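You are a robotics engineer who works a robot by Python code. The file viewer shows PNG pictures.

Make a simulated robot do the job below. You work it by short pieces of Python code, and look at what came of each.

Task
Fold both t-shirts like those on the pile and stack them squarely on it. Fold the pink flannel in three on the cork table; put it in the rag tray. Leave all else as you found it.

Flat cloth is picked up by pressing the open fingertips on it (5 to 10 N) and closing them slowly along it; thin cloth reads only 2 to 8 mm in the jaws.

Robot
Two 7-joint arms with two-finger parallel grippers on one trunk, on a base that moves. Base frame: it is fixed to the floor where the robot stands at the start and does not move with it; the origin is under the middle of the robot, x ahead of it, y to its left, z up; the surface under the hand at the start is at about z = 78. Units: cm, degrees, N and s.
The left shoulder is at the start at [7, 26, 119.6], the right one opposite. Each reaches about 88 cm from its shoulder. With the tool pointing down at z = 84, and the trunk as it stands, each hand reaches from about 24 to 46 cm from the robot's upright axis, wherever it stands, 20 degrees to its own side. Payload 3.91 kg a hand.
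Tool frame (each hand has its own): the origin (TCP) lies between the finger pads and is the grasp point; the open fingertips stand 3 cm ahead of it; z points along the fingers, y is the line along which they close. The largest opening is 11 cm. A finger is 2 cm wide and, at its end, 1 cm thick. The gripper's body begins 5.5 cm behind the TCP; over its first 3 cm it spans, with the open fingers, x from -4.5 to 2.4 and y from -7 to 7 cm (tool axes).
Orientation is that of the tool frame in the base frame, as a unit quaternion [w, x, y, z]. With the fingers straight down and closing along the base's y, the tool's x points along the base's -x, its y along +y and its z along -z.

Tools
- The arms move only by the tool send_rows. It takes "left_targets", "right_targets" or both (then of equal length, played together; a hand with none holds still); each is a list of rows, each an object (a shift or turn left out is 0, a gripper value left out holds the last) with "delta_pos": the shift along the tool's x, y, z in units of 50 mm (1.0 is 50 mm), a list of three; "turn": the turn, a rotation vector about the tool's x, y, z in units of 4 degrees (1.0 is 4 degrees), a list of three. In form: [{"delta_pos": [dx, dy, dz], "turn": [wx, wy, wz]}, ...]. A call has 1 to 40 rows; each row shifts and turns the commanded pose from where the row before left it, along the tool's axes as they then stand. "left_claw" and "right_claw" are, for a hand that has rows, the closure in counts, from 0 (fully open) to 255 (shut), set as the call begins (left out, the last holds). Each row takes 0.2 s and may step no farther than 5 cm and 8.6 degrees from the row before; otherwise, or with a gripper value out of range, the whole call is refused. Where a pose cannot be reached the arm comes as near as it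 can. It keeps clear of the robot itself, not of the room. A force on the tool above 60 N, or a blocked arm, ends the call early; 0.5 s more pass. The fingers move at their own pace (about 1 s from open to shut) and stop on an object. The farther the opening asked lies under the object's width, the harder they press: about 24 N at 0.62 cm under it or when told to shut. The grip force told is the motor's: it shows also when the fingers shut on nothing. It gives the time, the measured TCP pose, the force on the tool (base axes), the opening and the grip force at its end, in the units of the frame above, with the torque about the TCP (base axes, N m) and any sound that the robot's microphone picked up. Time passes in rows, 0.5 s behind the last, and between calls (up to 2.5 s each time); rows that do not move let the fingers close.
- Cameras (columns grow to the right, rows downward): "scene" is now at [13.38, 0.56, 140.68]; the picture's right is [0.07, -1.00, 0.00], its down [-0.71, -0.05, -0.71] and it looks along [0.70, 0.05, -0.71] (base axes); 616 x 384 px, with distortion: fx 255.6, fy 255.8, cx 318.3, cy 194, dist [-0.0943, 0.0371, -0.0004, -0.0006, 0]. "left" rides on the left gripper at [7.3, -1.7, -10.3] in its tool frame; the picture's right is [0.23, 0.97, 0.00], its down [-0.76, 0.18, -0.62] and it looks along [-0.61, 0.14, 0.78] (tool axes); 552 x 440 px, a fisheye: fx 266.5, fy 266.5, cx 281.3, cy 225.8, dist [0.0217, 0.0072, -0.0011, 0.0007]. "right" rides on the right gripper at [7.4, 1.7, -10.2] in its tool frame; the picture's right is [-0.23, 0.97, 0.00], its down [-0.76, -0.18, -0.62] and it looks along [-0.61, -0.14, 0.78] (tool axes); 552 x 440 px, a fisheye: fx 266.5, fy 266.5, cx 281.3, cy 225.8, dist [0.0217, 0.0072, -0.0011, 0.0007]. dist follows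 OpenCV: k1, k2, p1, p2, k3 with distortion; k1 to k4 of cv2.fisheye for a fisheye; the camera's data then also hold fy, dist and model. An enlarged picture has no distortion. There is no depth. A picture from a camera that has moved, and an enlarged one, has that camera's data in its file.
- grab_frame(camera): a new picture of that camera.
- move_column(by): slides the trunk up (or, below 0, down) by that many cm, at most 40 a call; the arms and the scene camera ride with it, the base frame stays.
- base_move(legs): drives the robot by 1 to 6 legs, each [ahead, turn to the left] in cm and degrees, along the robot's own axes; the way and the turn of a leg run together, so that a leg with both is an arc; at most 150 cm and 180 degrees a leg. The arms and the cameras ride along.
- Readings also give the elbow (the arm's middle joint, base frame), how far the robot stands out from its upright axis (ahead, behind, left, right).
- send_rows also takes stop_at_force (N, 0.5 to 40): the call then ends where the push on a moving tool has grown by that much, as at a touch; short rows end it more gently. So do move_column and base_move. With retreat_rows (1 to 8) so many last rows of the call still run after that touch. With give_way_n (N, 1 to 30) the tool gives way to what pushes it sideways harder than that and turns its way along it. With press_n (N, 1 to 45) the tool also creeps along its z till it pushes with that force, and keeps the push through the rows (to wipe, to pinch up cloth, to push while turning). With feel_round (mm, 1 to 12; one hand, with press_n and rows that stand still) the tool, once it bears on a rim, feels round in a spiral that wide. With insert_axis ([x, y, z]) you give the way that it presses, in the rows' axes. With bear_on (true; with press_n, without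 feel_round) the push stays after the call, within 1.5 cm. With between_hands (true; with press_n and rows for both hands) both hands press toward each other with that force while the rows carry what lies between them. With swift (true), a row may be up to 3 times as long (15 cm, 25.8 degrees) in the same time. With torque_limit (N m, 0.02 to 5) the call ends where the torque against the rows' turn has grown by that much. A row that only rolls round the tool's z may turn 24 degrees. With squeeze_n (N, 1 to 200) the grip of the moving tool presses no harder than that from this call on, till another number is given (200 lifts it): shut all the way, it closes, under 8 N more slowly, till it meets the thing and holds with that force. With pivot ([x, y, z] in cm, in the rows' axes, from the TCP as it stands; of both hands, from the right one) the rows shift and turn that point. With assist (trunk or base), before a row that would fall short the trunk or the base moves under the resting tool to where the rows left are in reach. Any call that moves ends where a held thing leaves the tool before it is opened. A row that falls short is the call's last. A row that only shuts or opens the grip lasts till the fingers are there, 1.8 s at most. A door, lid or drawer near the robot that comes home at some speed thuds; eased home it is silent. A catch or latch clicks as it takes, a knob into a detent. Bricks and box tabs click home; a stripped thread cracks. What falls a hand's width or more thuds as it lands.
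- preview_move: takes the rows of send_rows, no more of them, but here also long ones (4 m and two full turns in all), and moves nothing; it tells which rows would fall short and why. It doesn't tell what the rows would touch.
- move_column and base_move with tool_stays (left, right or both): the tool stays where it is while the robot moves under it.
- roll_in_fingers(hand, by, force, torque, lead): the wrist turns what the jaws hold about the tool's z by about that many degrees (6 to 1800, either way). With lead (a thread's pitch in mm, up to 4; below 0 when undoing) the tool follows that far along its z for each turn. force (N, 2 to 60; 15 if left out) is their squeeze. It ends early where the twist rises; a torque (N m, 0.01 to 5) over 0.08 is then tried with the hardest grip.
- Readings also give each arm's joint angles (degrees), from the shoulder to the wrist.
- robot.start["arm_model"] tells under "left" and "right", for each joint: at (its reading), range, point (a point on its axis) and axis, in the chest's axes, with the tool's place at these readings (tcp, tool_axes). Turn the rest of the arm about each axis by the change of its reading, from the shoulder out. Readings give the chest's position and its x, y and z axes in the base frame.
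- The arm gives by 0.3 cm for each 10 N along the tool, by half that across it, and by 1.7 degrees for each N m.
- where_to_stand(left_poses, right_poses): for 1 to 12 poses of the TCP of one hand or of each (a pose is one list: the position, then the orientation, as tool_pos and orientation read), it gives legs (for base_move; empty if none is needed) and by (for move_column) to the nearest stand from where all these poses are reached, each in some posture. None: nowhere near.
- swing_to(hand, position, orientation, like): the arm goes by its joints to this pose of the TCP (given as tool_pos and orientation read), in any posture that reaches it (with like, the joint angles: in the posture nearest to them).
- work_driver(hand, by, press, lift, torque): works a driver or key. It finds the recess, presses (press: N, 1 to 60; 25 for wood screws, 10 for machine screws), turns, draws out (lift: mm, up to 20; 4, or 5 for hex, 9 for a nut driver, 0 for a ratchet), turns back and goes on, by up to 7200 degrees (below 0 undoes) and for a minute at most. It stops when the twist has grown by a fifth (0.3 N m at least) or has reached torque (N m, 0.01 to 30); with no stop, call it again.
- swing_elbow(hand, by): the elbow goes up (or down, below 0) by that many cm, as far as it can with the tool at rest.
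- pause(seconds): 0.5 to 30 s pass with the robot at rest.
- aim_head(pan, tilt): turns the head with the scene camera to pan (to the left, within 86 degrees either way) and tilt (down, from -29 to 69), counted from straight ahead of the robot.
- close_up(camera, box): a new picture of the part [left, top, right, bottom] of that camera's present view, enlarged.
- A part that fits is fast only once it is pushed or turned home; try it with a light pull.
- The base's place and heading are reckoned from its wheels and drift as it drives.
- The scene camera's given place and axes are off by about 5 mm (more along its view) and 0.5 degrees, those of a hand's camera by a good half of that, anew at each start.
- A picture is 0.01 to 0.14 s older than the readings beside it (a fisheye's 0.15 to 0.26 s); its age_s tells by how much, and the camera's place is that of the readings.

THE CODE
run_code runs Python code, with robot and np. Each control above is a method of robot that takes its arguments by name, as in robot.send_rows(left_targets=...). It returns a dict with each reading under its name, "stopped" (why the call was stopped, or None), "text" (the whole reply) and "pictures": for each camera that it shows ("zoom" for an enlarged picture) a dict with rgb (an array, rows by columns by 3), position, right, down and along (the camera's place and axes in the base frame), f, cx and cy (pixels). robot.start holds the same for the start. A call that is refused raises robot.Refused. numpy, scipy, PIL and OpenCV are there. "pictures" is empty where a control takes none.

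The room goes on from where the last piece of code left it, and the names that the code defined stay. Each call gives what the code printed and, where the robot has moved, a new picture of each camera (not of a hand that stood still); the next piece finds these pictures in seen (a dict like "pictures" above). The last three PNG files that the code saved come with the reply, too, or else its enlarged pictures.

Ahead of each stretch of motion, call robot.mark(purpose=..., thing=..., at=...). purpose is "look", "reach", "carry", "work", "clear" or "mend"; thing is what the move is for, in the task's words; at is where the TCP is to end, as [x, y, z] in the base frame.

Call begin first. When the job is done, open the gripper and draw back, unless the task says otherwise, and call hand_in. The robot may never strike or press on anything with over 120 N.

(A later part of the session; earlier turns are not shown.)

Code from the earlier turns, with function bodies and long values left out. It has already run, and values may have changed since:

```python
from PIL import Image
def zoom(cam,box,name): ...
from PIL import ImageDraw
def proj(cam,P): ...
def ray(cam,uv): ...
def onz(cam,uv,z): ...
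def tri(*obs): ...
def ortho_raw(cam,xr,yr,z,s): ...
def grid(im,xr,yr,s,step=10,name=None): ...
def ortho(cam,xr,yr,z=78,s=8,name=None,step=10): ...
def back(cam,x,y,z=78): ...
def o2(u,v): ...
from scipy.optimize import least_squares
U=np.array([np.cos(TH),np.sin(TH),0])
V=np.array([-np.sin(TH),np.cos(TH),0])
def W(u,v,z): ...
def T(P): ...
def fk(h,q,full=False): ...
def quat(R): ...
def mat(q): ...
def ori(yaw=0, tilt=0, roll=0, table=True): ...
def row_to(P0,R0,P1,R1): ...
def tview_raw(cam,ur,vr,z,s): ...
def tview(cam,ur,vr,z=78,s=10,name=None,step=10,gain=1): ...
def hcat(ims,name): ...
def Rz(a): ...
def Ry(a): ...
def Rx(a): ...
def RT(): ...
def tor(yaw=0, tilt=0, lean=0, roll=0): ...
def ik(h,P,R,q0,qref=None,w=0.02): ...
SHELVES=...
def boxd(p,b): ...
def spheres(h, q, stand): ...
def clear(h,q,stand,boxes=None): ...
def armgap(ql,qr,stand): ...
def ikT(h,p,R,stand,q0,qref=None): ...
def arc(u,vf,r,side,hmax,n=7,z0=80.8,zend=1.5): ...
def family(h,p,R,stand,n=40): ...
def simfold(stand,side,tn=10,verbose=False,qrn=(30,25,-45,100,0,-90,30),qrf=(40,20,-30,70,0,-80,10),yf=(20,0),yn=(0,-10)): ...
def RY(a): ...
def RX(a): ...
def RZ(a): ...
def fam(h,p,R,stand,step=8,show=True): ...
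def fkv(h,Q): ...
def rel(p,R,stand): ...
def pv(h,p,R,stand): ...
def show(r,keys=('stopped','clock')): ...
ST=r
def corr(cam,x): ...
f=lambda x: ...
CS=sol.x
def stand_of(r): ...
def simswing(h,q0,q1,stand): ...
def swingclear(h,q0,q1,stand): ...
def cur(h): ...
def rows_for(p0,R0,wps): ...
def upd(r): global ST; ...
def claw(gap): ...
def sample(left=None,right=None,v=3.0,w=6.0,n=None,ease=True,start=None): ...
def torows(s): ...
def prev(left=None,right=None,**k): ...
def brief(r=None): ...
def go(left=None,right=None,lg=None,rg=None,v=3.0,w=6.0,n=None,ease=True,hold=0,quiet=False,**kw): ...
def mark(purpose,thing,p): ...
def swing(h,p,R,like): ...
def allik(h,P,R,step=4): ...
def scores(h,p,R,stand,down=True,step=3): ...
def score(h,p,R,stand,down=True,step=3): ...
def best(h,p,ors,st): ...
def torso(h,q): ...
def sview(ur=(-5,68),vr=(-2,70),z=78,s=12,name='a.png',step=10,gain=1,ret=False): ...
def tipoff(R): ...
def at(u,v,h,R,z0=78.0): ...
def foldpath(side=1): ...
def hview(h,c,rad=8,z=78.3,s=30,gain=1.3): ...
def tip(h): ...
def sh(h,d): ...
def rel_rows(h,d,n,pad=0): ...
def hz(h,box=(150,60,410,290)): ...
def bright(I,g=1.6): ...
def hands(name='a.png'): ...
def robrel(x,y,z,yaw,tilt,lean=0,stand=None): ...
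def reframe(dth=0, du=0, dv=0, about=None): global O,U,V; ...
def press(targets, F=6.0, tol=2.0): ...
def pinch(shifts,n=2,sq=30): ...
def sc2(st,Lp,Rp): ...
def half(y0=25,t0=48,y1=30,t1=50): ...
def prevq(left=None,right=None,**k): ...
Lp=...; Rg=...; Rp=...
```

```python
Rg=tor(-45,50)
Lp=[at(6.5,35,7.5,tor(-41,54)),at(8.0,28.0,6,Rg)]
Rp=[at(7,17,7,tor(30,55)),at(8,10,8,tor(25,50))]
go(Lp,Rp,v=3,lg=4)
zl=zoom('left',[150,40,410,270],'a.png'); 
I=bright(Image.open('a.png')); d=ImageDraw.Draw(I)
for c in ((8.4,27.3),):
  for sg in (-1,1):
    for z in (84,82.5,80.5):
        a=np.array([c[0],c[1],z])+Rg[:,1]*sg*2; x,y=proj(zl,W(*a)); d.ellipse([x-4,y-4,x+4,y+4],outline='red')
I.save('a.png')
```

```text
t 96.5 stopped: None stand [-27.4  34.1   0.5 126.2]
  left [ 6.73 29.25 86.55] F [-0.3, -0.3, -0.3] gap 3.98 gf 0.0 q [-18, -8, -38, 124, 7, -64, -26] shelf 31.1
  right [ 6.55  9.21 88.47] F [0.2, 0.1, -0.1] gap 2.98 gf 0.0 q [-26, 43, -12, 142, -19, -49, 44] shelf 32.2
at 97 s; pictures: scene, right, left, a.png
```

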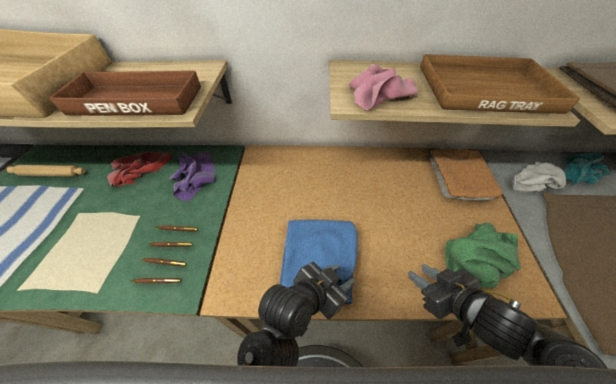

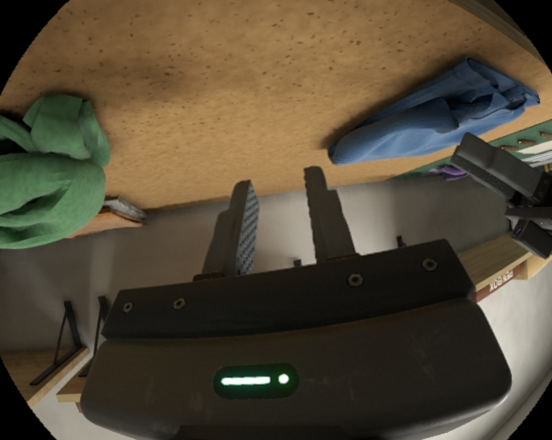

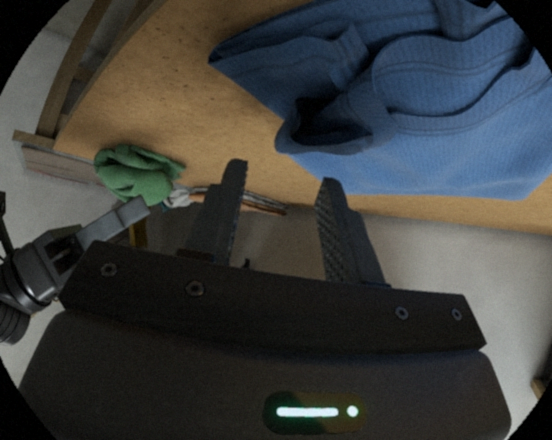

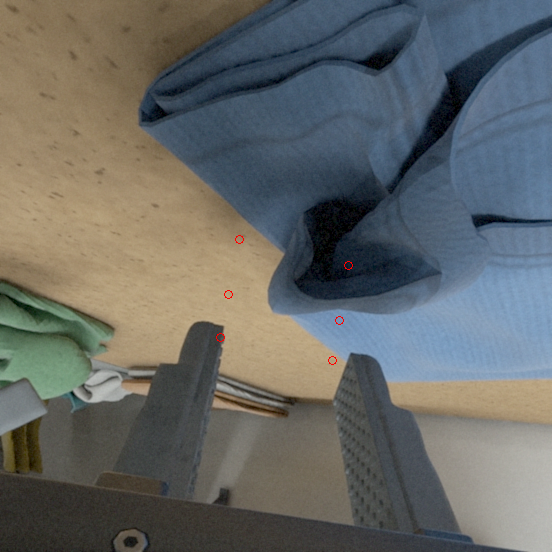

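```python
go([at(8.0,27.9,3.6,Rg),at(8.5,27.2,2.4,Rg)],v=1.2,quiet=True)
pinch({'left':np.zeros(3)})
if ST['left_finger_gap']>0.12:
    go([at(5.6,25.0,2.6,tor(-45,50,-12))],v=1.0)
sview((-5,45),(10,60),s=16); hz('left').save('b.png')
```

```text
t 99.7 stopped: None stand [-27.4  34.1   0.5 126.2]
  left [ 7.26 28.43 82.93] F [-0.5, -0.2, -0.2] gap 0.37 gf 24.3 q [-17, -6, -36, 117, 1, -58, -20] shelf 32.5
  right [ 6.54  9.23 88.47] F [0.0, 0.2, -0.1] gap 2.98 gf 0.1 q [-26, 43, -12, 142, -19, -49, 44] shelf 32.2
t 101.2 stopped: None stand [-27.4  34.1   0.5 126.2]
  left [ 4.69 26.63 83.03] F [-0.1, 0.0, -0.4] gap 0.37 gf 23.6 q [-19, -7, -32, 117, -18, -58, 2] shelf 34.7
  right [ 6.55  9.24 88.47] F [0.0, 0.0, 0.0] gap 2.98 gf 0.1 q [-26, 43, -12, 142, -19, -49, 44] shelf 32.2
at 101 s; pictures: scene, left, a.png, b.png
```

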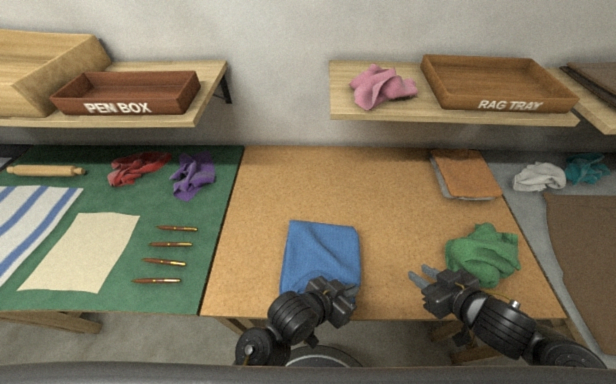

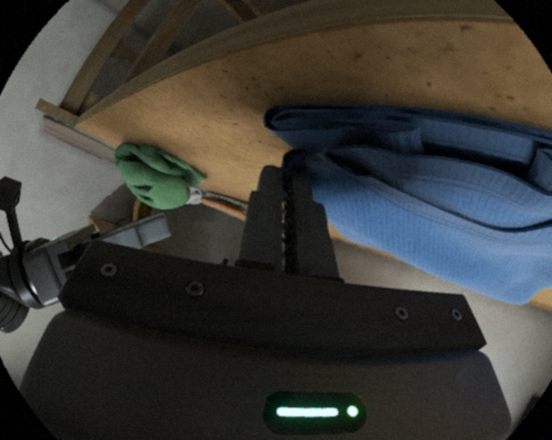

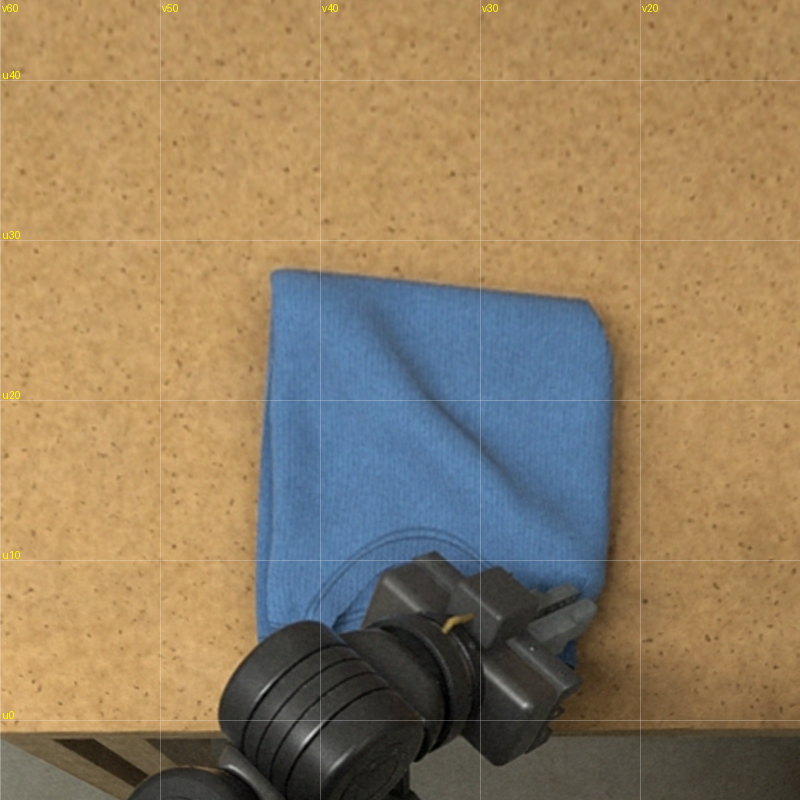

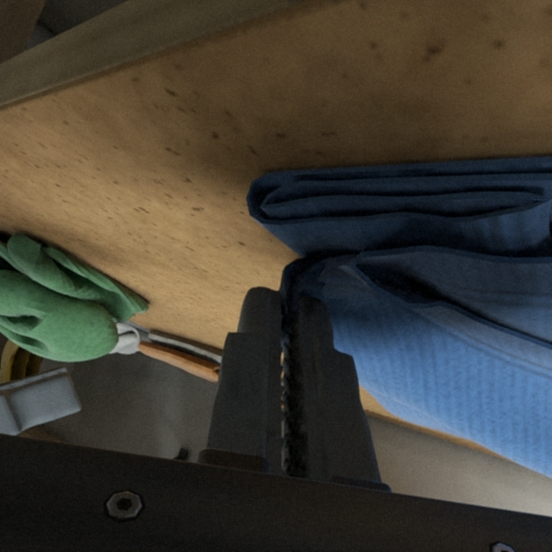

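```python
go([at(5.8,25.9,2.5,tor(-45,50,-12))],v=1.0,quiet=True)
mark('clear','blue t-shirt',(6,45,88))
upd(robot.send_rows(left_targets=[{}]*2,left_claw=claw(2.8)))
Lp=[at(5.0,26.5,6,tor(-45,52,-8)),at(6,46,8,tor(-30,50))]
if prev(Lp): go(Lp,v=3)
sview((-5,45),(10,60),s=16,z=80); zoom('scene',[275,212,375,312],'b.png');
```

```text
9 rows: every row is in reach
t 105.3 stopped: None stand [-27.4  34.    0.5 126.3]
  left [ 4.46 46.86 88.65] F [-0.2, -0.3, -0.4] gap 2.77 gf 0.1 q [-22, 22, -33, 142, 6, -63, 4] shelf 31.5
  right [ 6.54  9.21 88.47] F [0.0, -0.2, 0.1] gap 2.98 gf 0.1 q [-26, 43, -12, 141, -19, -49, 43] shelf 32.2
at 105 s; pictures: scene, left, a.png, b.png
```

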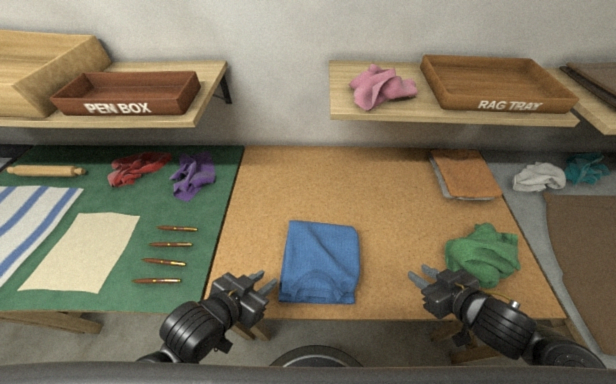

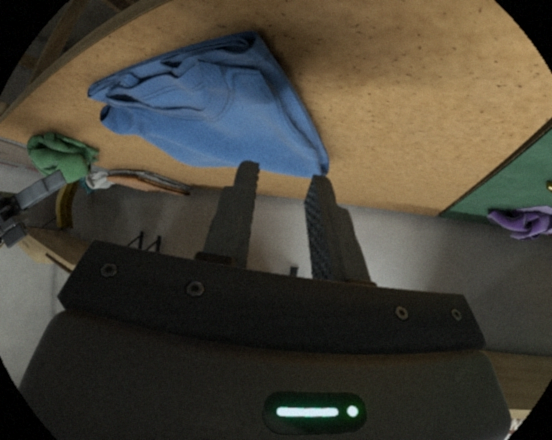

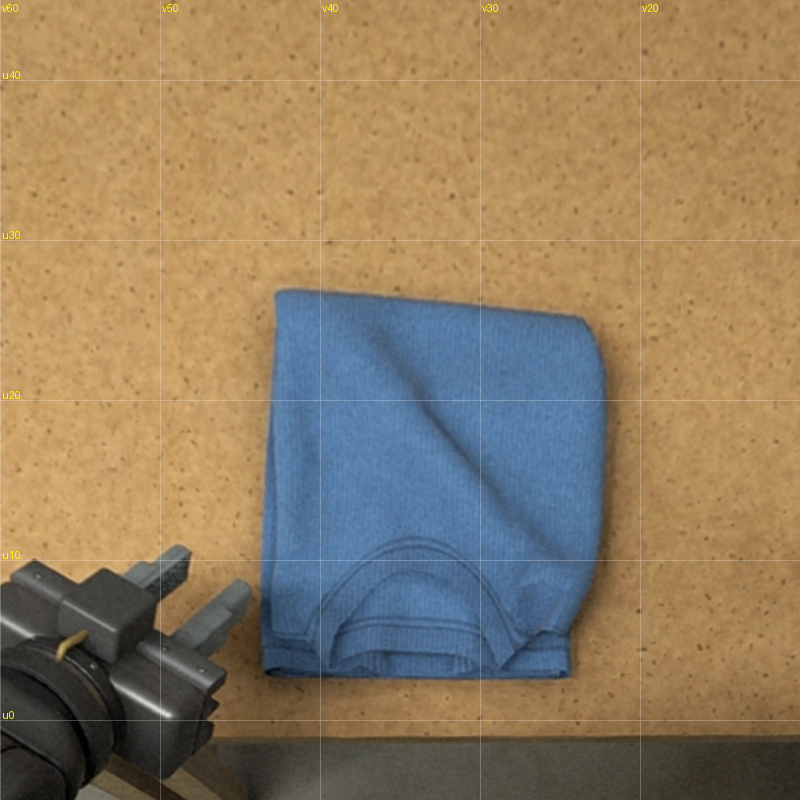

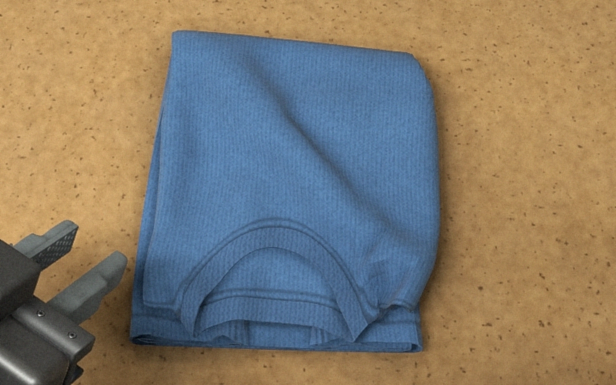

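```python
z1=corr(zoom('scene',[275,212,375,312],'a.png'),CS)
z2=zoom('right',[320,40,550,200],'b.png'); z3=zoom('left',[80,20,340,200],'c.png')
for n in 'bc': bright(Image.open(n+'.png')).save(n+'.png')
```

```text
at 105 s; pictures: a.png, b.png, c.png
```

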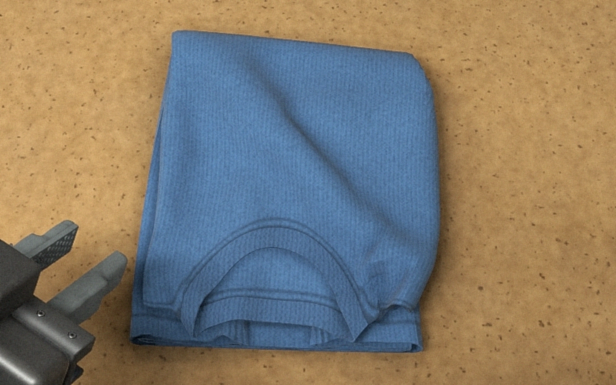

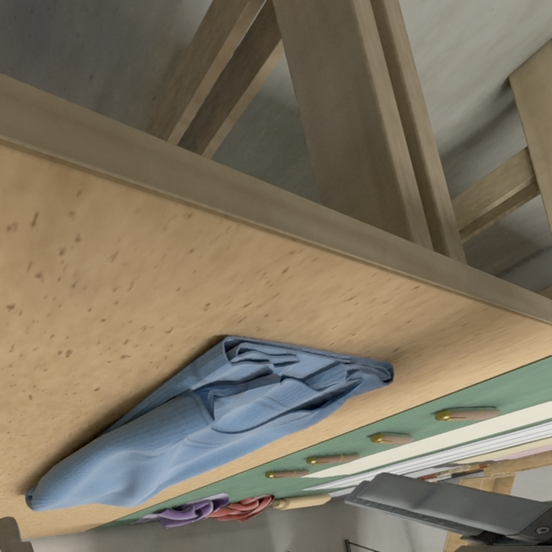

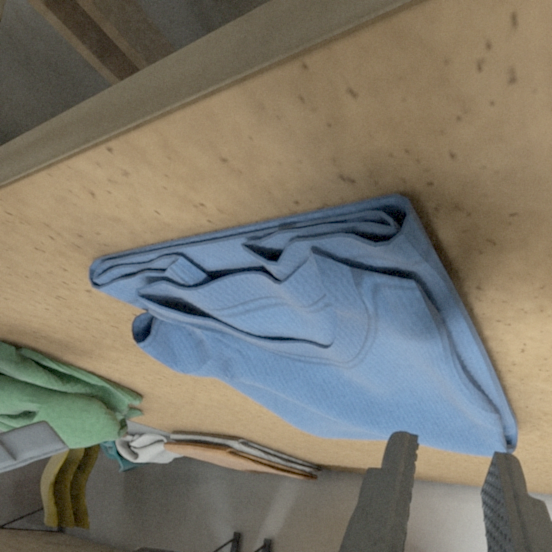

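```python
st=stand_of(ST)
for h in ('left','right'):
    for yaw in (135,90,45,0,-45,-90,-135):
        m,Q=scores(h,(15,33,81.6),tor(yaw,0),st,down=False); k=Q[:,0]<60 if len(Q) else []
        print(h,yaw,(round(m[k].max()),Q[k][m[k].argmax()].round(0)) if len(Q) and k.any() else None)
```

```text
left 135 (1, array([  22.,   -6.,  -53.,   92.,   35., -114.,  154.]))
left 90 (0, array([  22.,   -6.,  -53.,   92.,   35., -115.,  109.]))
left 45 (0, array([  22.,   -6.,  -53.,   92.,   36., -115.,   63.]))
left 0 (0, array([  22.,   -6.,  -53.,   92.,   36., -115.,   18.]))
left -45 (0, array([  22.,   -6.,  -54.,   92.,   37., -115.,  -27.]))
left -90 (0, array([  22.,   -6.,  -54.,   92.,   37., -115.,  -72.]))
left -135 (0, array([  23.,   -6.,  -54.,   92.,   38., -115., -118.]))
right 135 (1, array([  17.,   -5.,  -43.,   97.,   18., -114., -109.]))
right 90 (0, array([  17.,   -6.,  -42.,   97.,   18., -114.,  -63.]))
right 45 (0, array([  18.,   -5.,  -45.,   97.,   23., -115.,  -21.]))
right 0 (0, array([  18.,   -5.,  -45.,   97.,   23., -115.,   24.]))
right -45 (0, array([  18.,   -5.,  -45.,   97.,   22., -115.,   69.]))
right -90 (0, array([  18.,   -5.,  -44.,   97.,   22., -115.,  115.]))
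right -135 (0, array([  17.,   -5.,  -44.,   97.,   21., -115.,  160.]))
at 105 s; pictures: none, as the robot has not moved
```

```python
for z in (131,135,139):
  for v in (33,24,14):
    m,q=score('right',(15,v,81.6),tor(0,0),(st[0],st[1],0,z)); m2,q2=score('right',(15,v,87),tor(0,0),(st[0],st[1],0,z)); print(z,v,round(m),q.round(0),round(m2))
SHELVES+= [((42,63),(-22,-19),(106,111)),((56,63),(-22,-19),(96,111))]
for n,o in dict(br=[(zoom('right',[0,300,130,410],'a.png'),None)]).items(): pass
bright(Image.open('a.png')).save('a.png')
zb2=zoom('left',[60,160,200,300],'b.png'); bright(Image.open('b.png')).save('b.png')
```

```text
131 33 4 [  23.   -4.  -60.   84.   63. -111.   -3.] -20
131 24 7 [   8.   -2.  -27.  100.    6. -108.   21.] -20
131 14 6 [   4.   -0.  -10.  105.    1. -109.    9.] -20
135 33 -2 [ 13.  -7. -41.  84.  20. -99.  21.] 4
135 24 11 [  13.    2.  -44.   89.   53. -103.   -9.] 5
135 14 13 [   3.    1.  -12.   99.    6. -102.    6.] 3
139 33 6 [ 28.  -4. -40.  62. -77. -75. 115.] -1
139 24 6 [  7.  -3. -25.  86.   4. -93.  21.] 11
139 14 13 [  5.   1. -21.  89.  39. -95. -18.] 11
at 105 s; pictures: a.png, b.png
```

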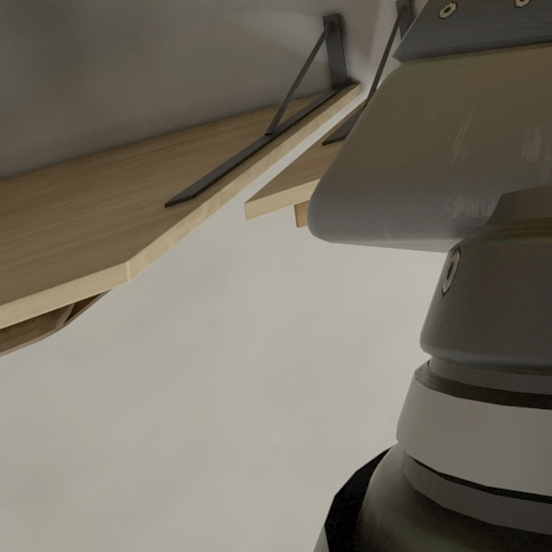

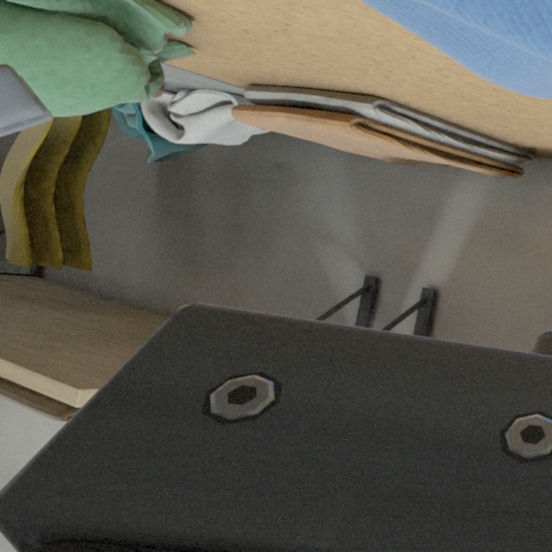

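```python
za2=robot.close_up(camera='right',box=[0,300,130,410])['pictures']['zoom']
print(T(tri((zb2,(370,277)),(za2,(330,15)))[0]),tri((zb2,(370,277)),(za2,(330,15)))[1],T(tri((zb2,(428,289)),(za2,(403,0)))[0]))
def onu(cam,uv,u):
    w=ray(cam,uv); p=T(cam['position']); d=np.array([w@U,w@V,w[2]]); return p+d*(u-p[0])/d[0]
print(onu(zb2,(428,289),62.5),onu(zb2,(370,277),62.5),T(onz(za2,(168,204),110.5)),T(onz(za2,(268,135),110.5)),T(onz(za2,(325,142),110.5)),T(onz(za2,(247,203),110.7)),T(onz(za2,(127,262),110.7)))
SHELVES=SHELVES[:5]+[((40,63),(-25,-22),(109.5,111)),((50,63),(-25,-22),(105,111)),((57,63),(-25,-22),(98,111)),((50,63),(-35,-32),(105,111)),((57,63),(-35,-32),(98,111)),((50,63),(26,29),(105,111)),((57,63),(26,29),(98,111))]
def pilepath(yl,yr):
    Lp=[at(32,-11,25,tor(yl,75)),at(45,-11,12,tor(yl,60)),at(56.5,-11,4,tor(yl,50))]
    Rp=[at(32,-25,25,tor(yr,75)),at(45,-25,12,tor(yr,60)),at(56.5,-25,4,tor(yr,50))]
    return Lp,Rp
res=[]
for u,v in ((-18,8),(-18,3),(-19,-2),(-23,-5),(-26,-10)):
  for hd in (0,-10,-20,-30):
    for z in (108,116,124):
      for yl,yr in ((-35,10),(-30,20)):
        s=sc2((u,v,hd,z),*pilepath(yl,yr)); res.append((min(min(x[:2]) for x in s),(u,v,hd,z),(yl,yr),s))
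res.sort(key=lambda x:-x[0]); seenk=set()
for x in res:
    if x[1][:2] not in seenk: seenk.add(x[1][:2]); print(x)
```

```text
[ 63.01 -35.31  97.24] [0.2, 0.2] [ 62.94 -24.35  97.21]
[ 62.5  -23.89  97.28] [ 62.5  -34.71  97.38] [ 41.6  -37.88 110.5 ] [ 52.69 -37.69 110.5 ] [ 44.89 -26.71 110.5 ] [ 36.98 -28.24 110.7 ] [ 33.96 -33.63 110.7 ]
(14, (-23, -5, -10, 124), (-35, 10), [(14, 14, 6), (24, 26, 4), (20, 16, 3)])
(10, (-18, 8, -20, 124), (-35, 10), [(10, 16, 6), (24, 26, 4), (21, 16, 3)])
(9, (-18, 3, -10, 124), (-30, 20), [(12, 9, 7), (24, 23, 5), (16, 25, 4)])
(9, (-26, -10, -10, 116), (-35, 10), [(9, 17, 6), (24, 26, 4), (25, 11, 3)])
(4, (-19, -2, -20, 124), (-30, 20), [(4, 18, 7), (26, 23, 5), (29, 9, 4)])
at 105 s; pictures: 230_zoom.png
```

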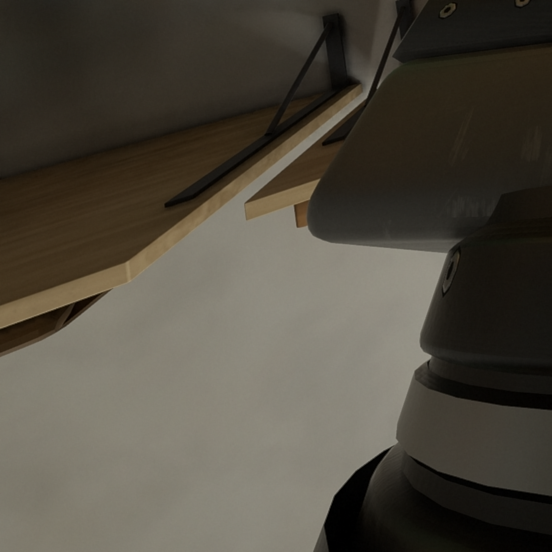

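```python
for s in [(-34,3,0,126),(-34,3,0,131),(-34,3,12,126),(-34,3,12,131),(-38,3,5,126),(-38,3,5,131)]:
    tw=[round(score('left',p,tor(s[2],0),s)[0]) for p in ((14.7,33,88),(14.7,33,81.8),(16,26,81.8),(17,20,81.8))]
    g=[sc2(s,[at(25,c+8,0.5,tor(-15,40))],[at(25,c-8,0.5,tor(30,40))]) for c in (33,26,20)]
    print(s,tw,g)
for yaw in (135,90,0,-90,-135): print(yaw,score('left',(14.7,33,81.8),tor(0,0),(-34,3,8,131))[1].round(0)) if yaw==0 else None
```

```text
(-34, 3, 0, 126) [-20, -20, 0, 1] [[(50, -3, 4)], [(47, 7, 4)], [(44, 15, 4)]]
(-34, 3, 0, 131) [-20, 8, 9, 10] [[(49, -7, 4)], [(46, 5, 4)], [(42, 13, 4)]]
(-34, 3, 12, 126) [-20, 3, 5, 5] [[(41, 10, 4)], [(38, 19, 4)], [(34, 25, 4)]]
(-34, 3, 12, 131) [1, 12, 7, 4] [[(39, 8, 4)], [(36, 17, 4)], [(32, 24, 4)]]
(-38, 3, 5, 126) [-20, 4, 5, 7] [[(44, 1, 4)], [(41, 11, 4)], [(38, 18, 4)]]
(-38, 3, 5, 131) [2, 13, 11, 9] [[(42, -5, 4)], [(39, 8, 4)], [(35, 16, 4)]]
0 [  18.   -1.   -3.   86.   -2. -105.   -3.]
at 105 s; pictures: none, as the robot has not moved
```

```python
mark('reach','folded blue t-shirt',(14.7,33,82))
upd(robot.move_column(by=9))
upd(robot.base_move(legs=[[0,74],[-32.2,0],[0,-64.5]])); upd(robot.aim_head(pan=0,tilt=50)); brief()
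sview((-5,68),(-35,68),s=9)
```

```text
t 116.3 stopped: None stand [-34.8   2.8  12.9 135.3]
  left [-6.39 22.04 97.6 ] F [-0.4, -0.3, -0.4] gap 2.77 gf 0.1 q [-22, 22, -33, 142, 7, -63, 3] shelf 42.7
  right [  3.65 -14.27  97.48] F [0.2, -0.2, -0.1] gap 2.98 gf 0.0 q [-27, 43, -12, 142, -19, -49, 44] shelf 28.8
at 116 s; pictures: scene, right, left, a.png
```

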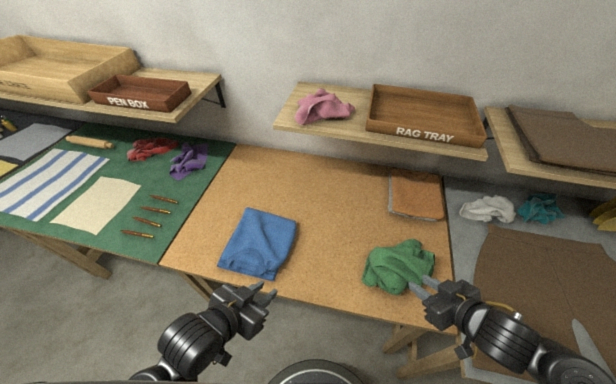

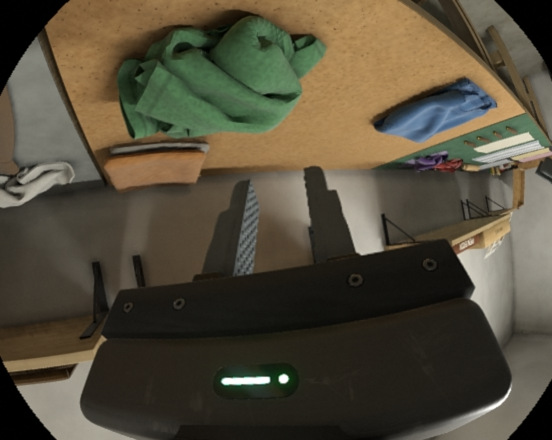

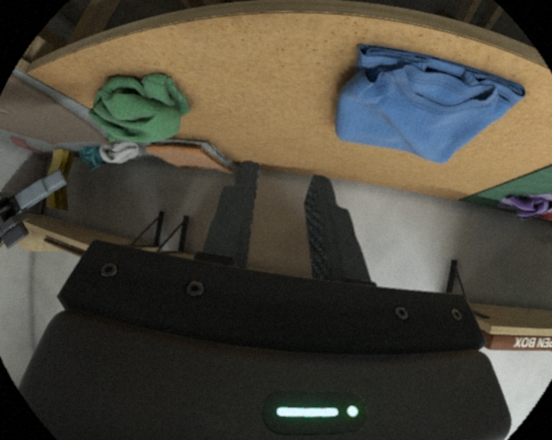

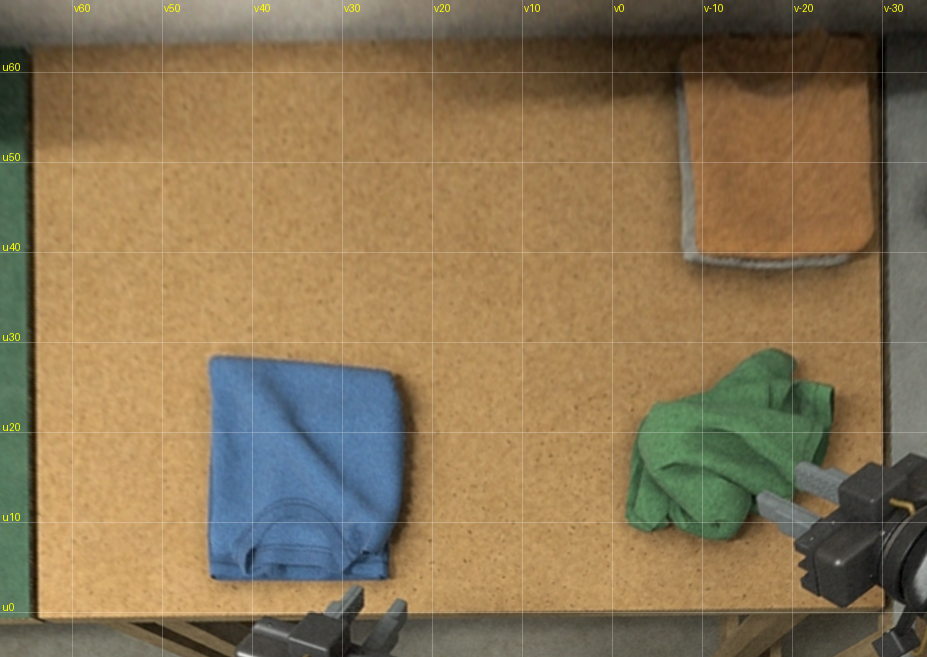

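```python
from scipy.ndimage import map_coordinates, gaussian_filter1d
def register(apply=True):
    c=corr(robot.grab_frame(camera='scene')['pictures']['scene'],CS); cams=[]
    for box in ([0,90,230,384],[190,90,430,384],[386,90,616,384]): cams.append(corr(robot.close_up(camera='scene',box=box)['pictures']['zoom'],CS))
    obs=[]
    def prof(p,n):
        t=np.arange(-4.5,4.01,0.1); tg=np.array([-n[1],n[0]])
        pts=np.array([[W(*(p+n*a+tg*b),78) for a in t] for b in (-0.8,-0.4,0,0.4,0.8)])
        for cam in cams:
            uv=proj(cam,pts); H,Wd=cam['rgb'].shape[:2]
            if uv.min()>2 and uv[...,0].max()<Wd-3 and uv[...,1].max()<H-3: break
        else: return
        col=np.stack([map_coordinates(cam['rgb'][...,k].astype(float),[uv[...,1],uv[...,0]],order=1).mean(0) for k in range(3)],-1)
        ins=col[:15].mean(0); cork=lambda x:(x[...,0]>1.2*x[...,1])&(x[...,0]<1.55*x[...,1])&(x[...,1]>1.25*x[...,2])
        if not cork(ins): return
        y=col[:,0]-0.5*col[:,2]; g=gaussian_filter1d(y,1.2,order=1); y0=y[:15].mean()
        k=np.where(y<0.72*y0)[0]; k=k[k>12]
        if len(k)==0: return
        i=k[0]; j=max(i-5,0)+np.argmin(g[max(i-5,0):i+4]); obs.append((p+n*t[j],n,p@n))
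    for v in np.arange(-26,61,3.): prof(np.array([-0.7,v]),np.array([-1.,0]))
    for u in np.arange(3,50,3.): prof(np.array([u,63.5]),np.array([0,1.])); prof(np.array([u,-30.3]),np.array([0,-1.]))
    c0=np.array([20,16.6])
    def f(x):
        M=Rz(-x[0])[:2,:2]; return np.array([(M@(p-c0-x[1:])+c0)@n-d for p,n,d in obs])
    s=least_squares(f,np.zeros(3),loss='cauchy',f_scale=0.15); r=f(s.x)
    print('register',s.x.round(2),'n',len(obs),'inliers',[(int((np.abs(r[[np.allclose(o[1],n) for o in obs]])<0.4).sum())) for n in ([-1,0],[0,1],[0,-1])])
    if apply: reframe(s.x[0],s.x[1],s.x[2],about=c0)
register(); register(False)
st=stand_of(ST); print(st)
sview((-5,45),(10,60),s=16,z=80.3)
Image.new('RGB',(8,8)).save('b.png'); Image.new('RGB',(8,8)).save('c.png')
```

```text
register [0.72 0.72 0.54] n 48 inliers [21, 16, 8]
register [-0.03  0.    0.01] n 48 inliers [20, 16, 8]
(np.float64(-35.72181609279049), np.float64(2.9144149716322296), np.float64(12.17482985270553), np.float64(135.26))
at 116 s; pictures: a.png, b.png, c.png
```

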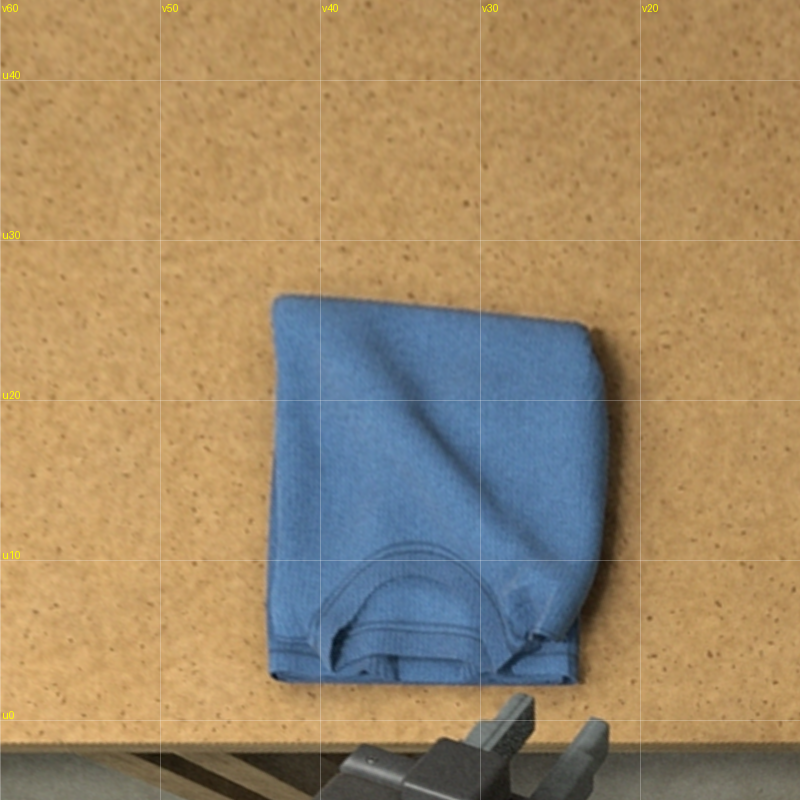

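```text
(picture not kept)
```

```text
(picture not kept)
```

```python
Rt=tor(-90,0)
Lp=[at(8,30,12,tor(-55,25)),at(15.3,33,5.5,Rt)]
if prev(Lp+[at(15.3,33,0.6,Rt),at(15.3,33,0.6,tor(0,0)),at(15.3,33,0.6,tor(90,0))],v=4,w=8):
    go(Lp,v=4,w=8,lg=11,quiet=True)
    go([at(15.3,33,2.5,Rt),at(15.3,33,1.3,Rt)],v=1.0,hold=2)
    print(tip('left'))
sview((-5,45),(10,60),s=16,z=80)
```

```text
36 rows: every row is in reach
t 121.5 stopped: None stand [-35.7   2.9  12.2 135.3]
  left [15.23 33.04 82.33] F [0.1, 0.4, -0.3] gap 10.99 gf 0.0 q [64, 15, -95, 57, -66, -14, 27] shelf 14.8
  right [  2.54 -14.61  97.48] F [-0.1, 0.0, 0.0] gap 2.98 gf 0.0 q [-27, 43, -12, 142, -19, -49, 44] shelf 29.8
[15.24 33.03 79.33]
at 121 s; pictures: scene, left, a.png
```

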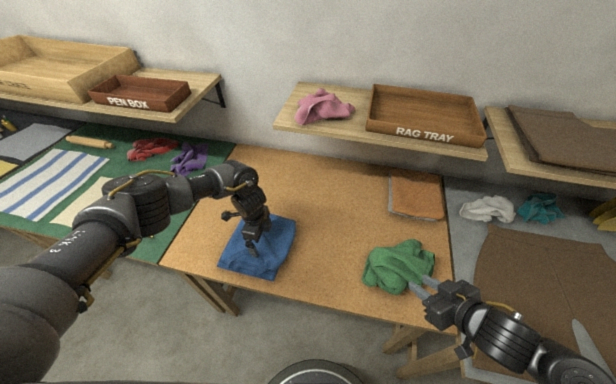

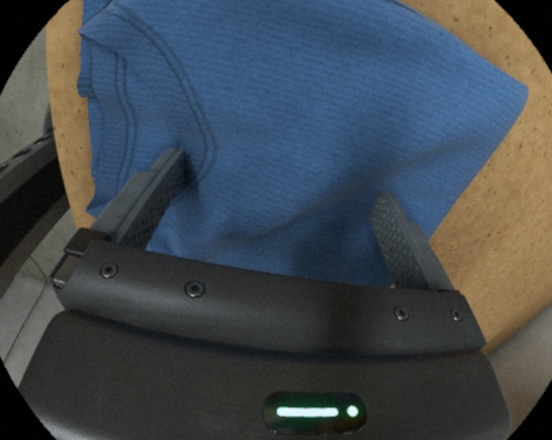

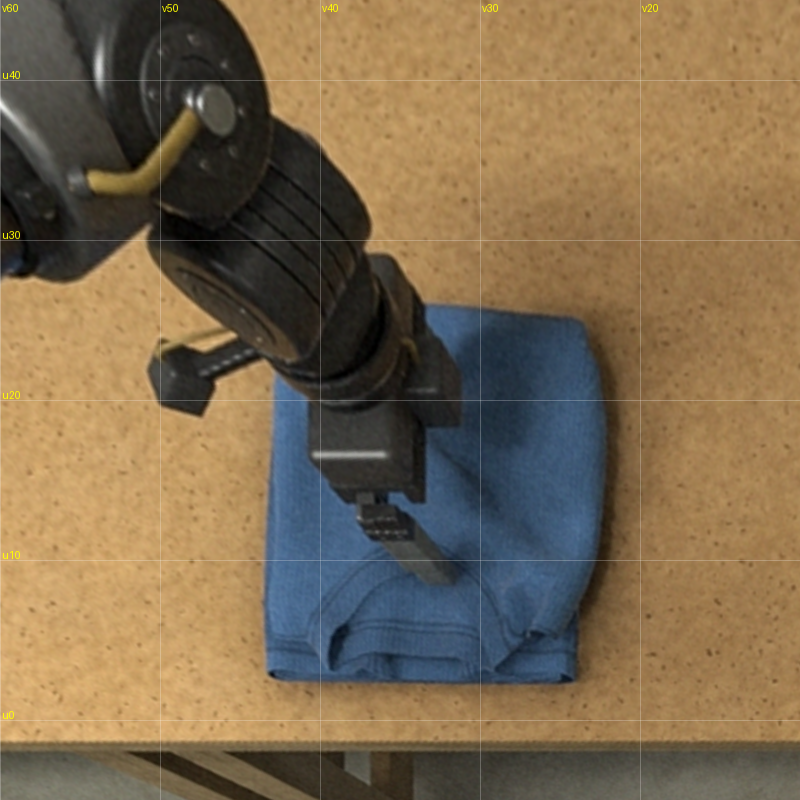

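```python
mark('work','folded blue t-shirt, turn it collar to the wall',(15.3,33,81.5))
go([at(15.3,33,0.45,Rt)],v=0.4,hold=2,ease=False,quiet=True); print(tip('left'),ST['left_contact_force'])
if ST['left_contact_force'][2]<2:
    upd(robot.send_rows(left_targets=[{}]*4,press_n=3)); print(tip('left'),ST['left_contact_force'])
upd(robot.send_rows(left_targets=[{'turn':[0,0,-1.25]}]*5)); brief(); print(ST['left_torque'])
sview((-5,45),(10,60),s=16,z=80)
```

```text
[15.34 33.04 78.7 ] [-1.4, 0.1, 5.1]
t 124.0 stopped: None stand [-35.8   2.8  12.2 135.3]
  left [15.4  32.95 81.7 ] F [0.6, -1.0, 3.8] gap 10.99 gf 0.0 q [61, 15, -89, 53, -68, -18, 47] shelf 14.7
  right [  2.51 -14.66  97.48] F [0.0, -0.2, 0.0] gap 2.98 gf 0.0 q [-27, 43, -12, 142, -19, -49, 44] shelf 29.9
[-0.04, -0.18, -0.18]
at 124 s; pictures: scene, left, a.png
```

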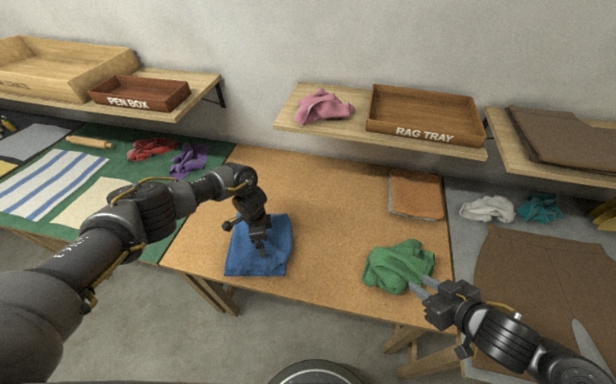

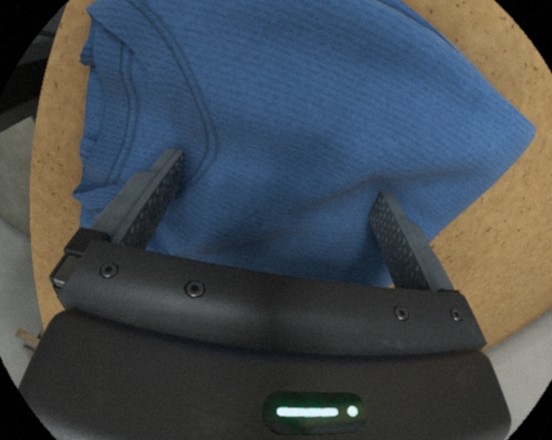

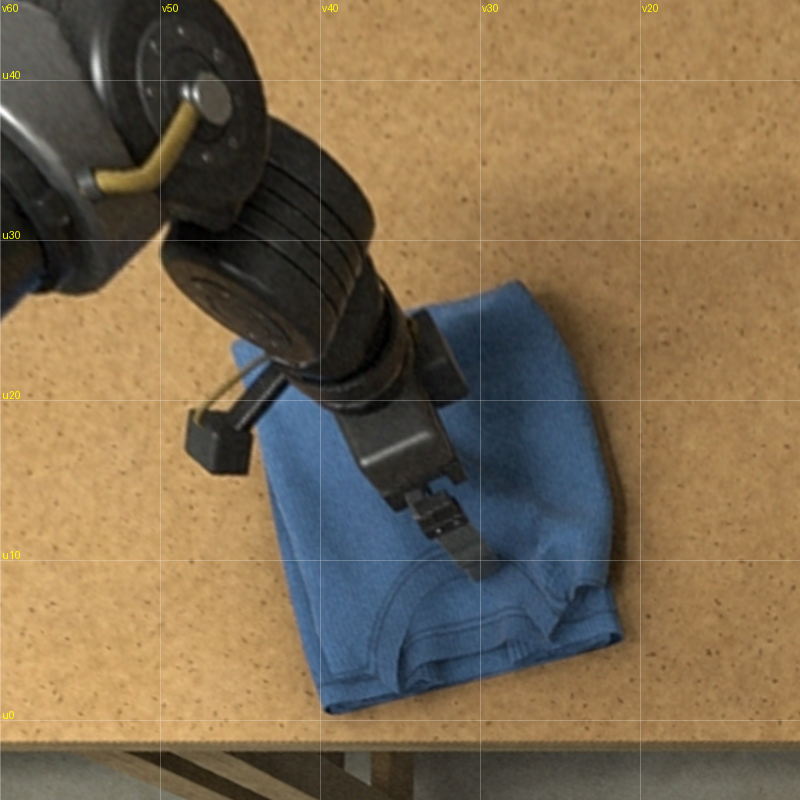

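```python
def twist(h,ang,d,n):
    p,R=cur(h); w=[(p+np.array(d,float)*(i+1)/n,Rz(ang*(i+1)/n)@R) for i in range(n)]
    return rows_for(p,R,w)
upd(robot.send_rows(left_targets=twist('left',45,(1.5,-2,0),8))); brief(); print(ST['left_torque'])
sview((-5,45),(10,60),s=16,z=80)
```

```text
t 126.2 stopped: None stand [-35.8   2.9  12.2 135.3]
  left [16.87 31.   81.66] F [0.8, 1.2, 5.8] gap 10.99 gf 0.1 q [58, 10, -77, 45, -70, -26, 84] shelf 13.3
  right [  2.49 -14.62  97.5 ] F [-0.1, -0.3, 0.1] gap 2.98 gf 0.2 q [-27, 43, -12, 142, -19, -49, 44] shelf 29.9
[-0.01, -0.13, -0.17]
at 126 s; pictures: scene, left, a.png
```

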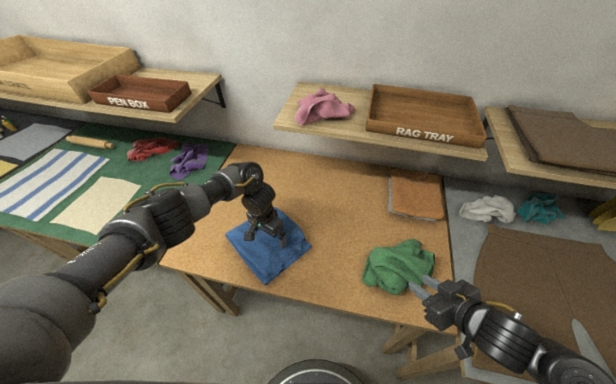

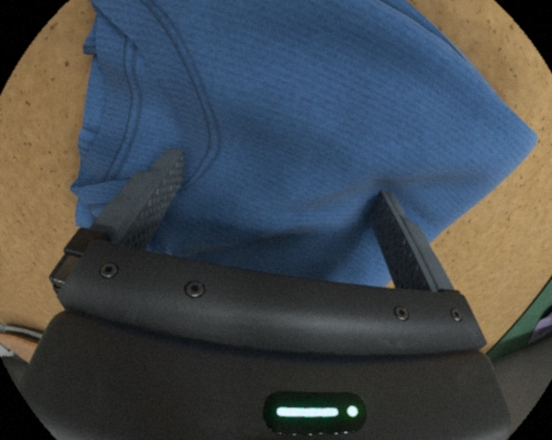

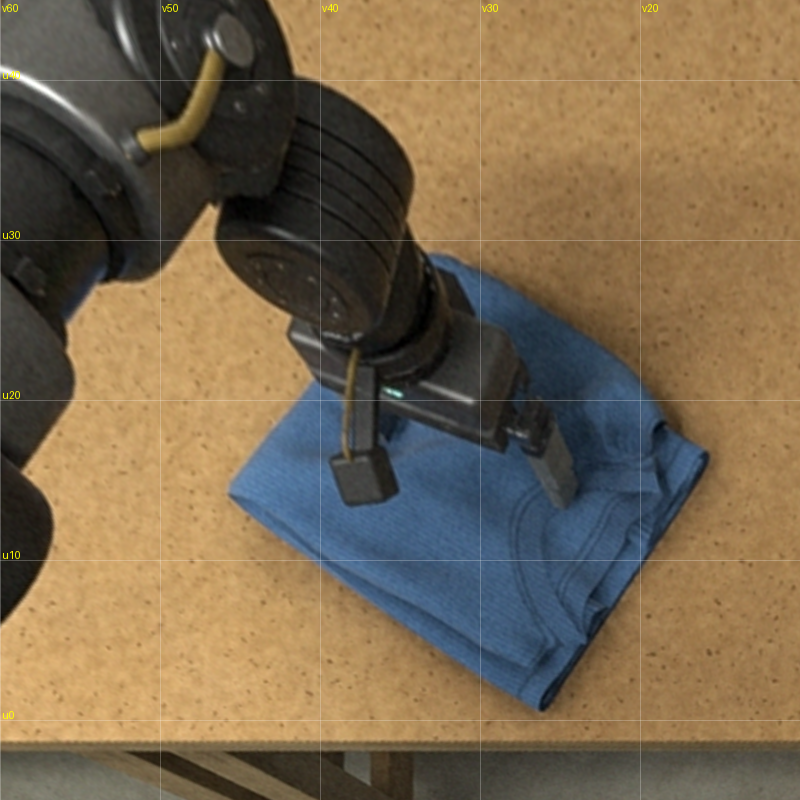

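```python
rw=twist('left',128,(0.0,-6,0.04),20)
print(robot.preview_move(left_targets=rw)['text'])
upd(robot.send_rows(left_targets=rw[:10])); brief(); print(ST['left_torque'])
if 2<ST['left_contact_force'][2]<9 and not ST['stopped']:
    upd(robot.send_rows(left_targets=rw[10:])); brief(); print(ST['left_torque'])
sview((-5,45),(0,50),s=16,z=80)
```

```text
every row is in reach
t 128.9 stopped: None stand [-35.8   2.9  12.2 135.3]
  left [16.85 28.03 81.65] F [-1.2, 0.4, 6.7] gap 10.98 gf 0.0 q [54, 6, -62, 41, -73, -40, 141] shelf 13.2
  right [  2.48 -14.63  97.51] F [-0.3, -0.1, 0.0] gap 2.98 gf 0.1 q [-27, 43, -12, 142, -19, -49, 44] shelf 29.9
[0.04, -0.07, -0.21]
t 131.7 stopped: None stand [-35.8   2.9  12.2 135.2]
  left [16.96 24.93 81.67] F [0.7, 0.5, 6.7] gap 10.99 gf 0.0 q [39, -2, -19, 46, -63, -79, 174] shelf 16.3
  right [  2.51 -14.63  97.49] F [-0.2, -0.2, 0.2] gap 2.98 gf 0.0 q [-26, 43, -12, 142, -19, -49, 44] shelf 29.8
[0.1, -0.16, -0.16]
at 132 s; pictures: scene, left, a.png
```

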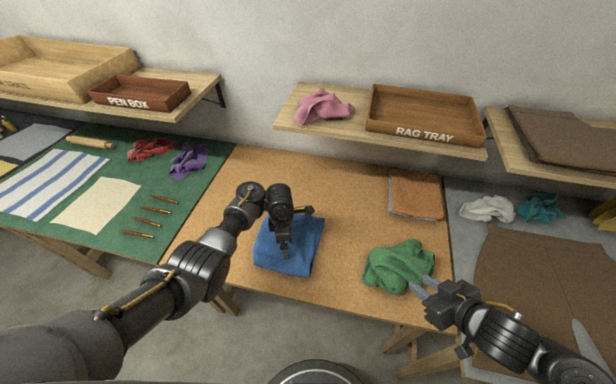

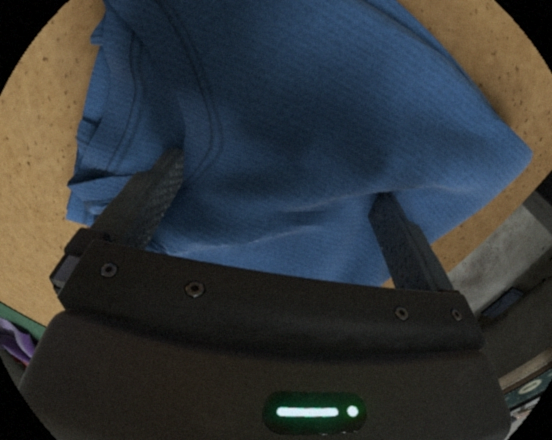

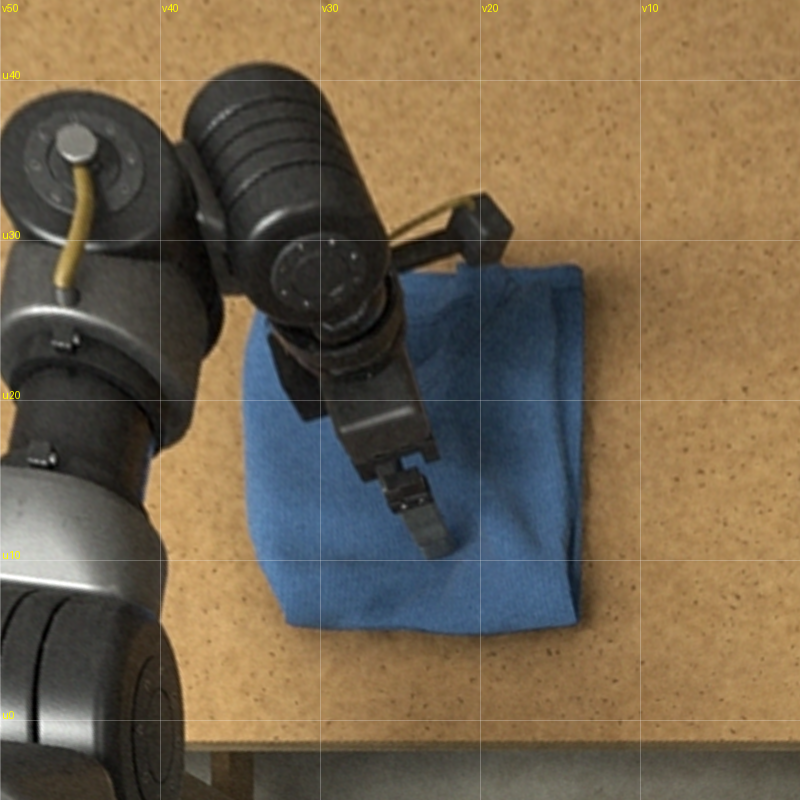

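```python
upd(robot.send_rows(left_targets=twist('left',-20,(0.0,-0.8,0.08),5))); brief(); print(ST['left_torque'])
sview((-5,45),(0,50),s=16,z=80)
```

```text
t 133.1 stopped: None stand [-35.7   2.9  12.2 135.3]
  left [16.9  24.22 81.66] F [-0.8, 0.3, 3.4] gap 10.99 gf 0.0 q [38, -4, -18, 47, -60, -81, 152] shelf 16.2
  right [  2.48 -14.65  97.49] F [-0.1, 0.2, -0.2] gap 2.98 gf 0.1 q [-27, 42, -12, 141, -19, -49, 43] shelf 29.9
[0.05, -0.08, 0.15]
at 133 s; pictures: scene, left, a.png
```

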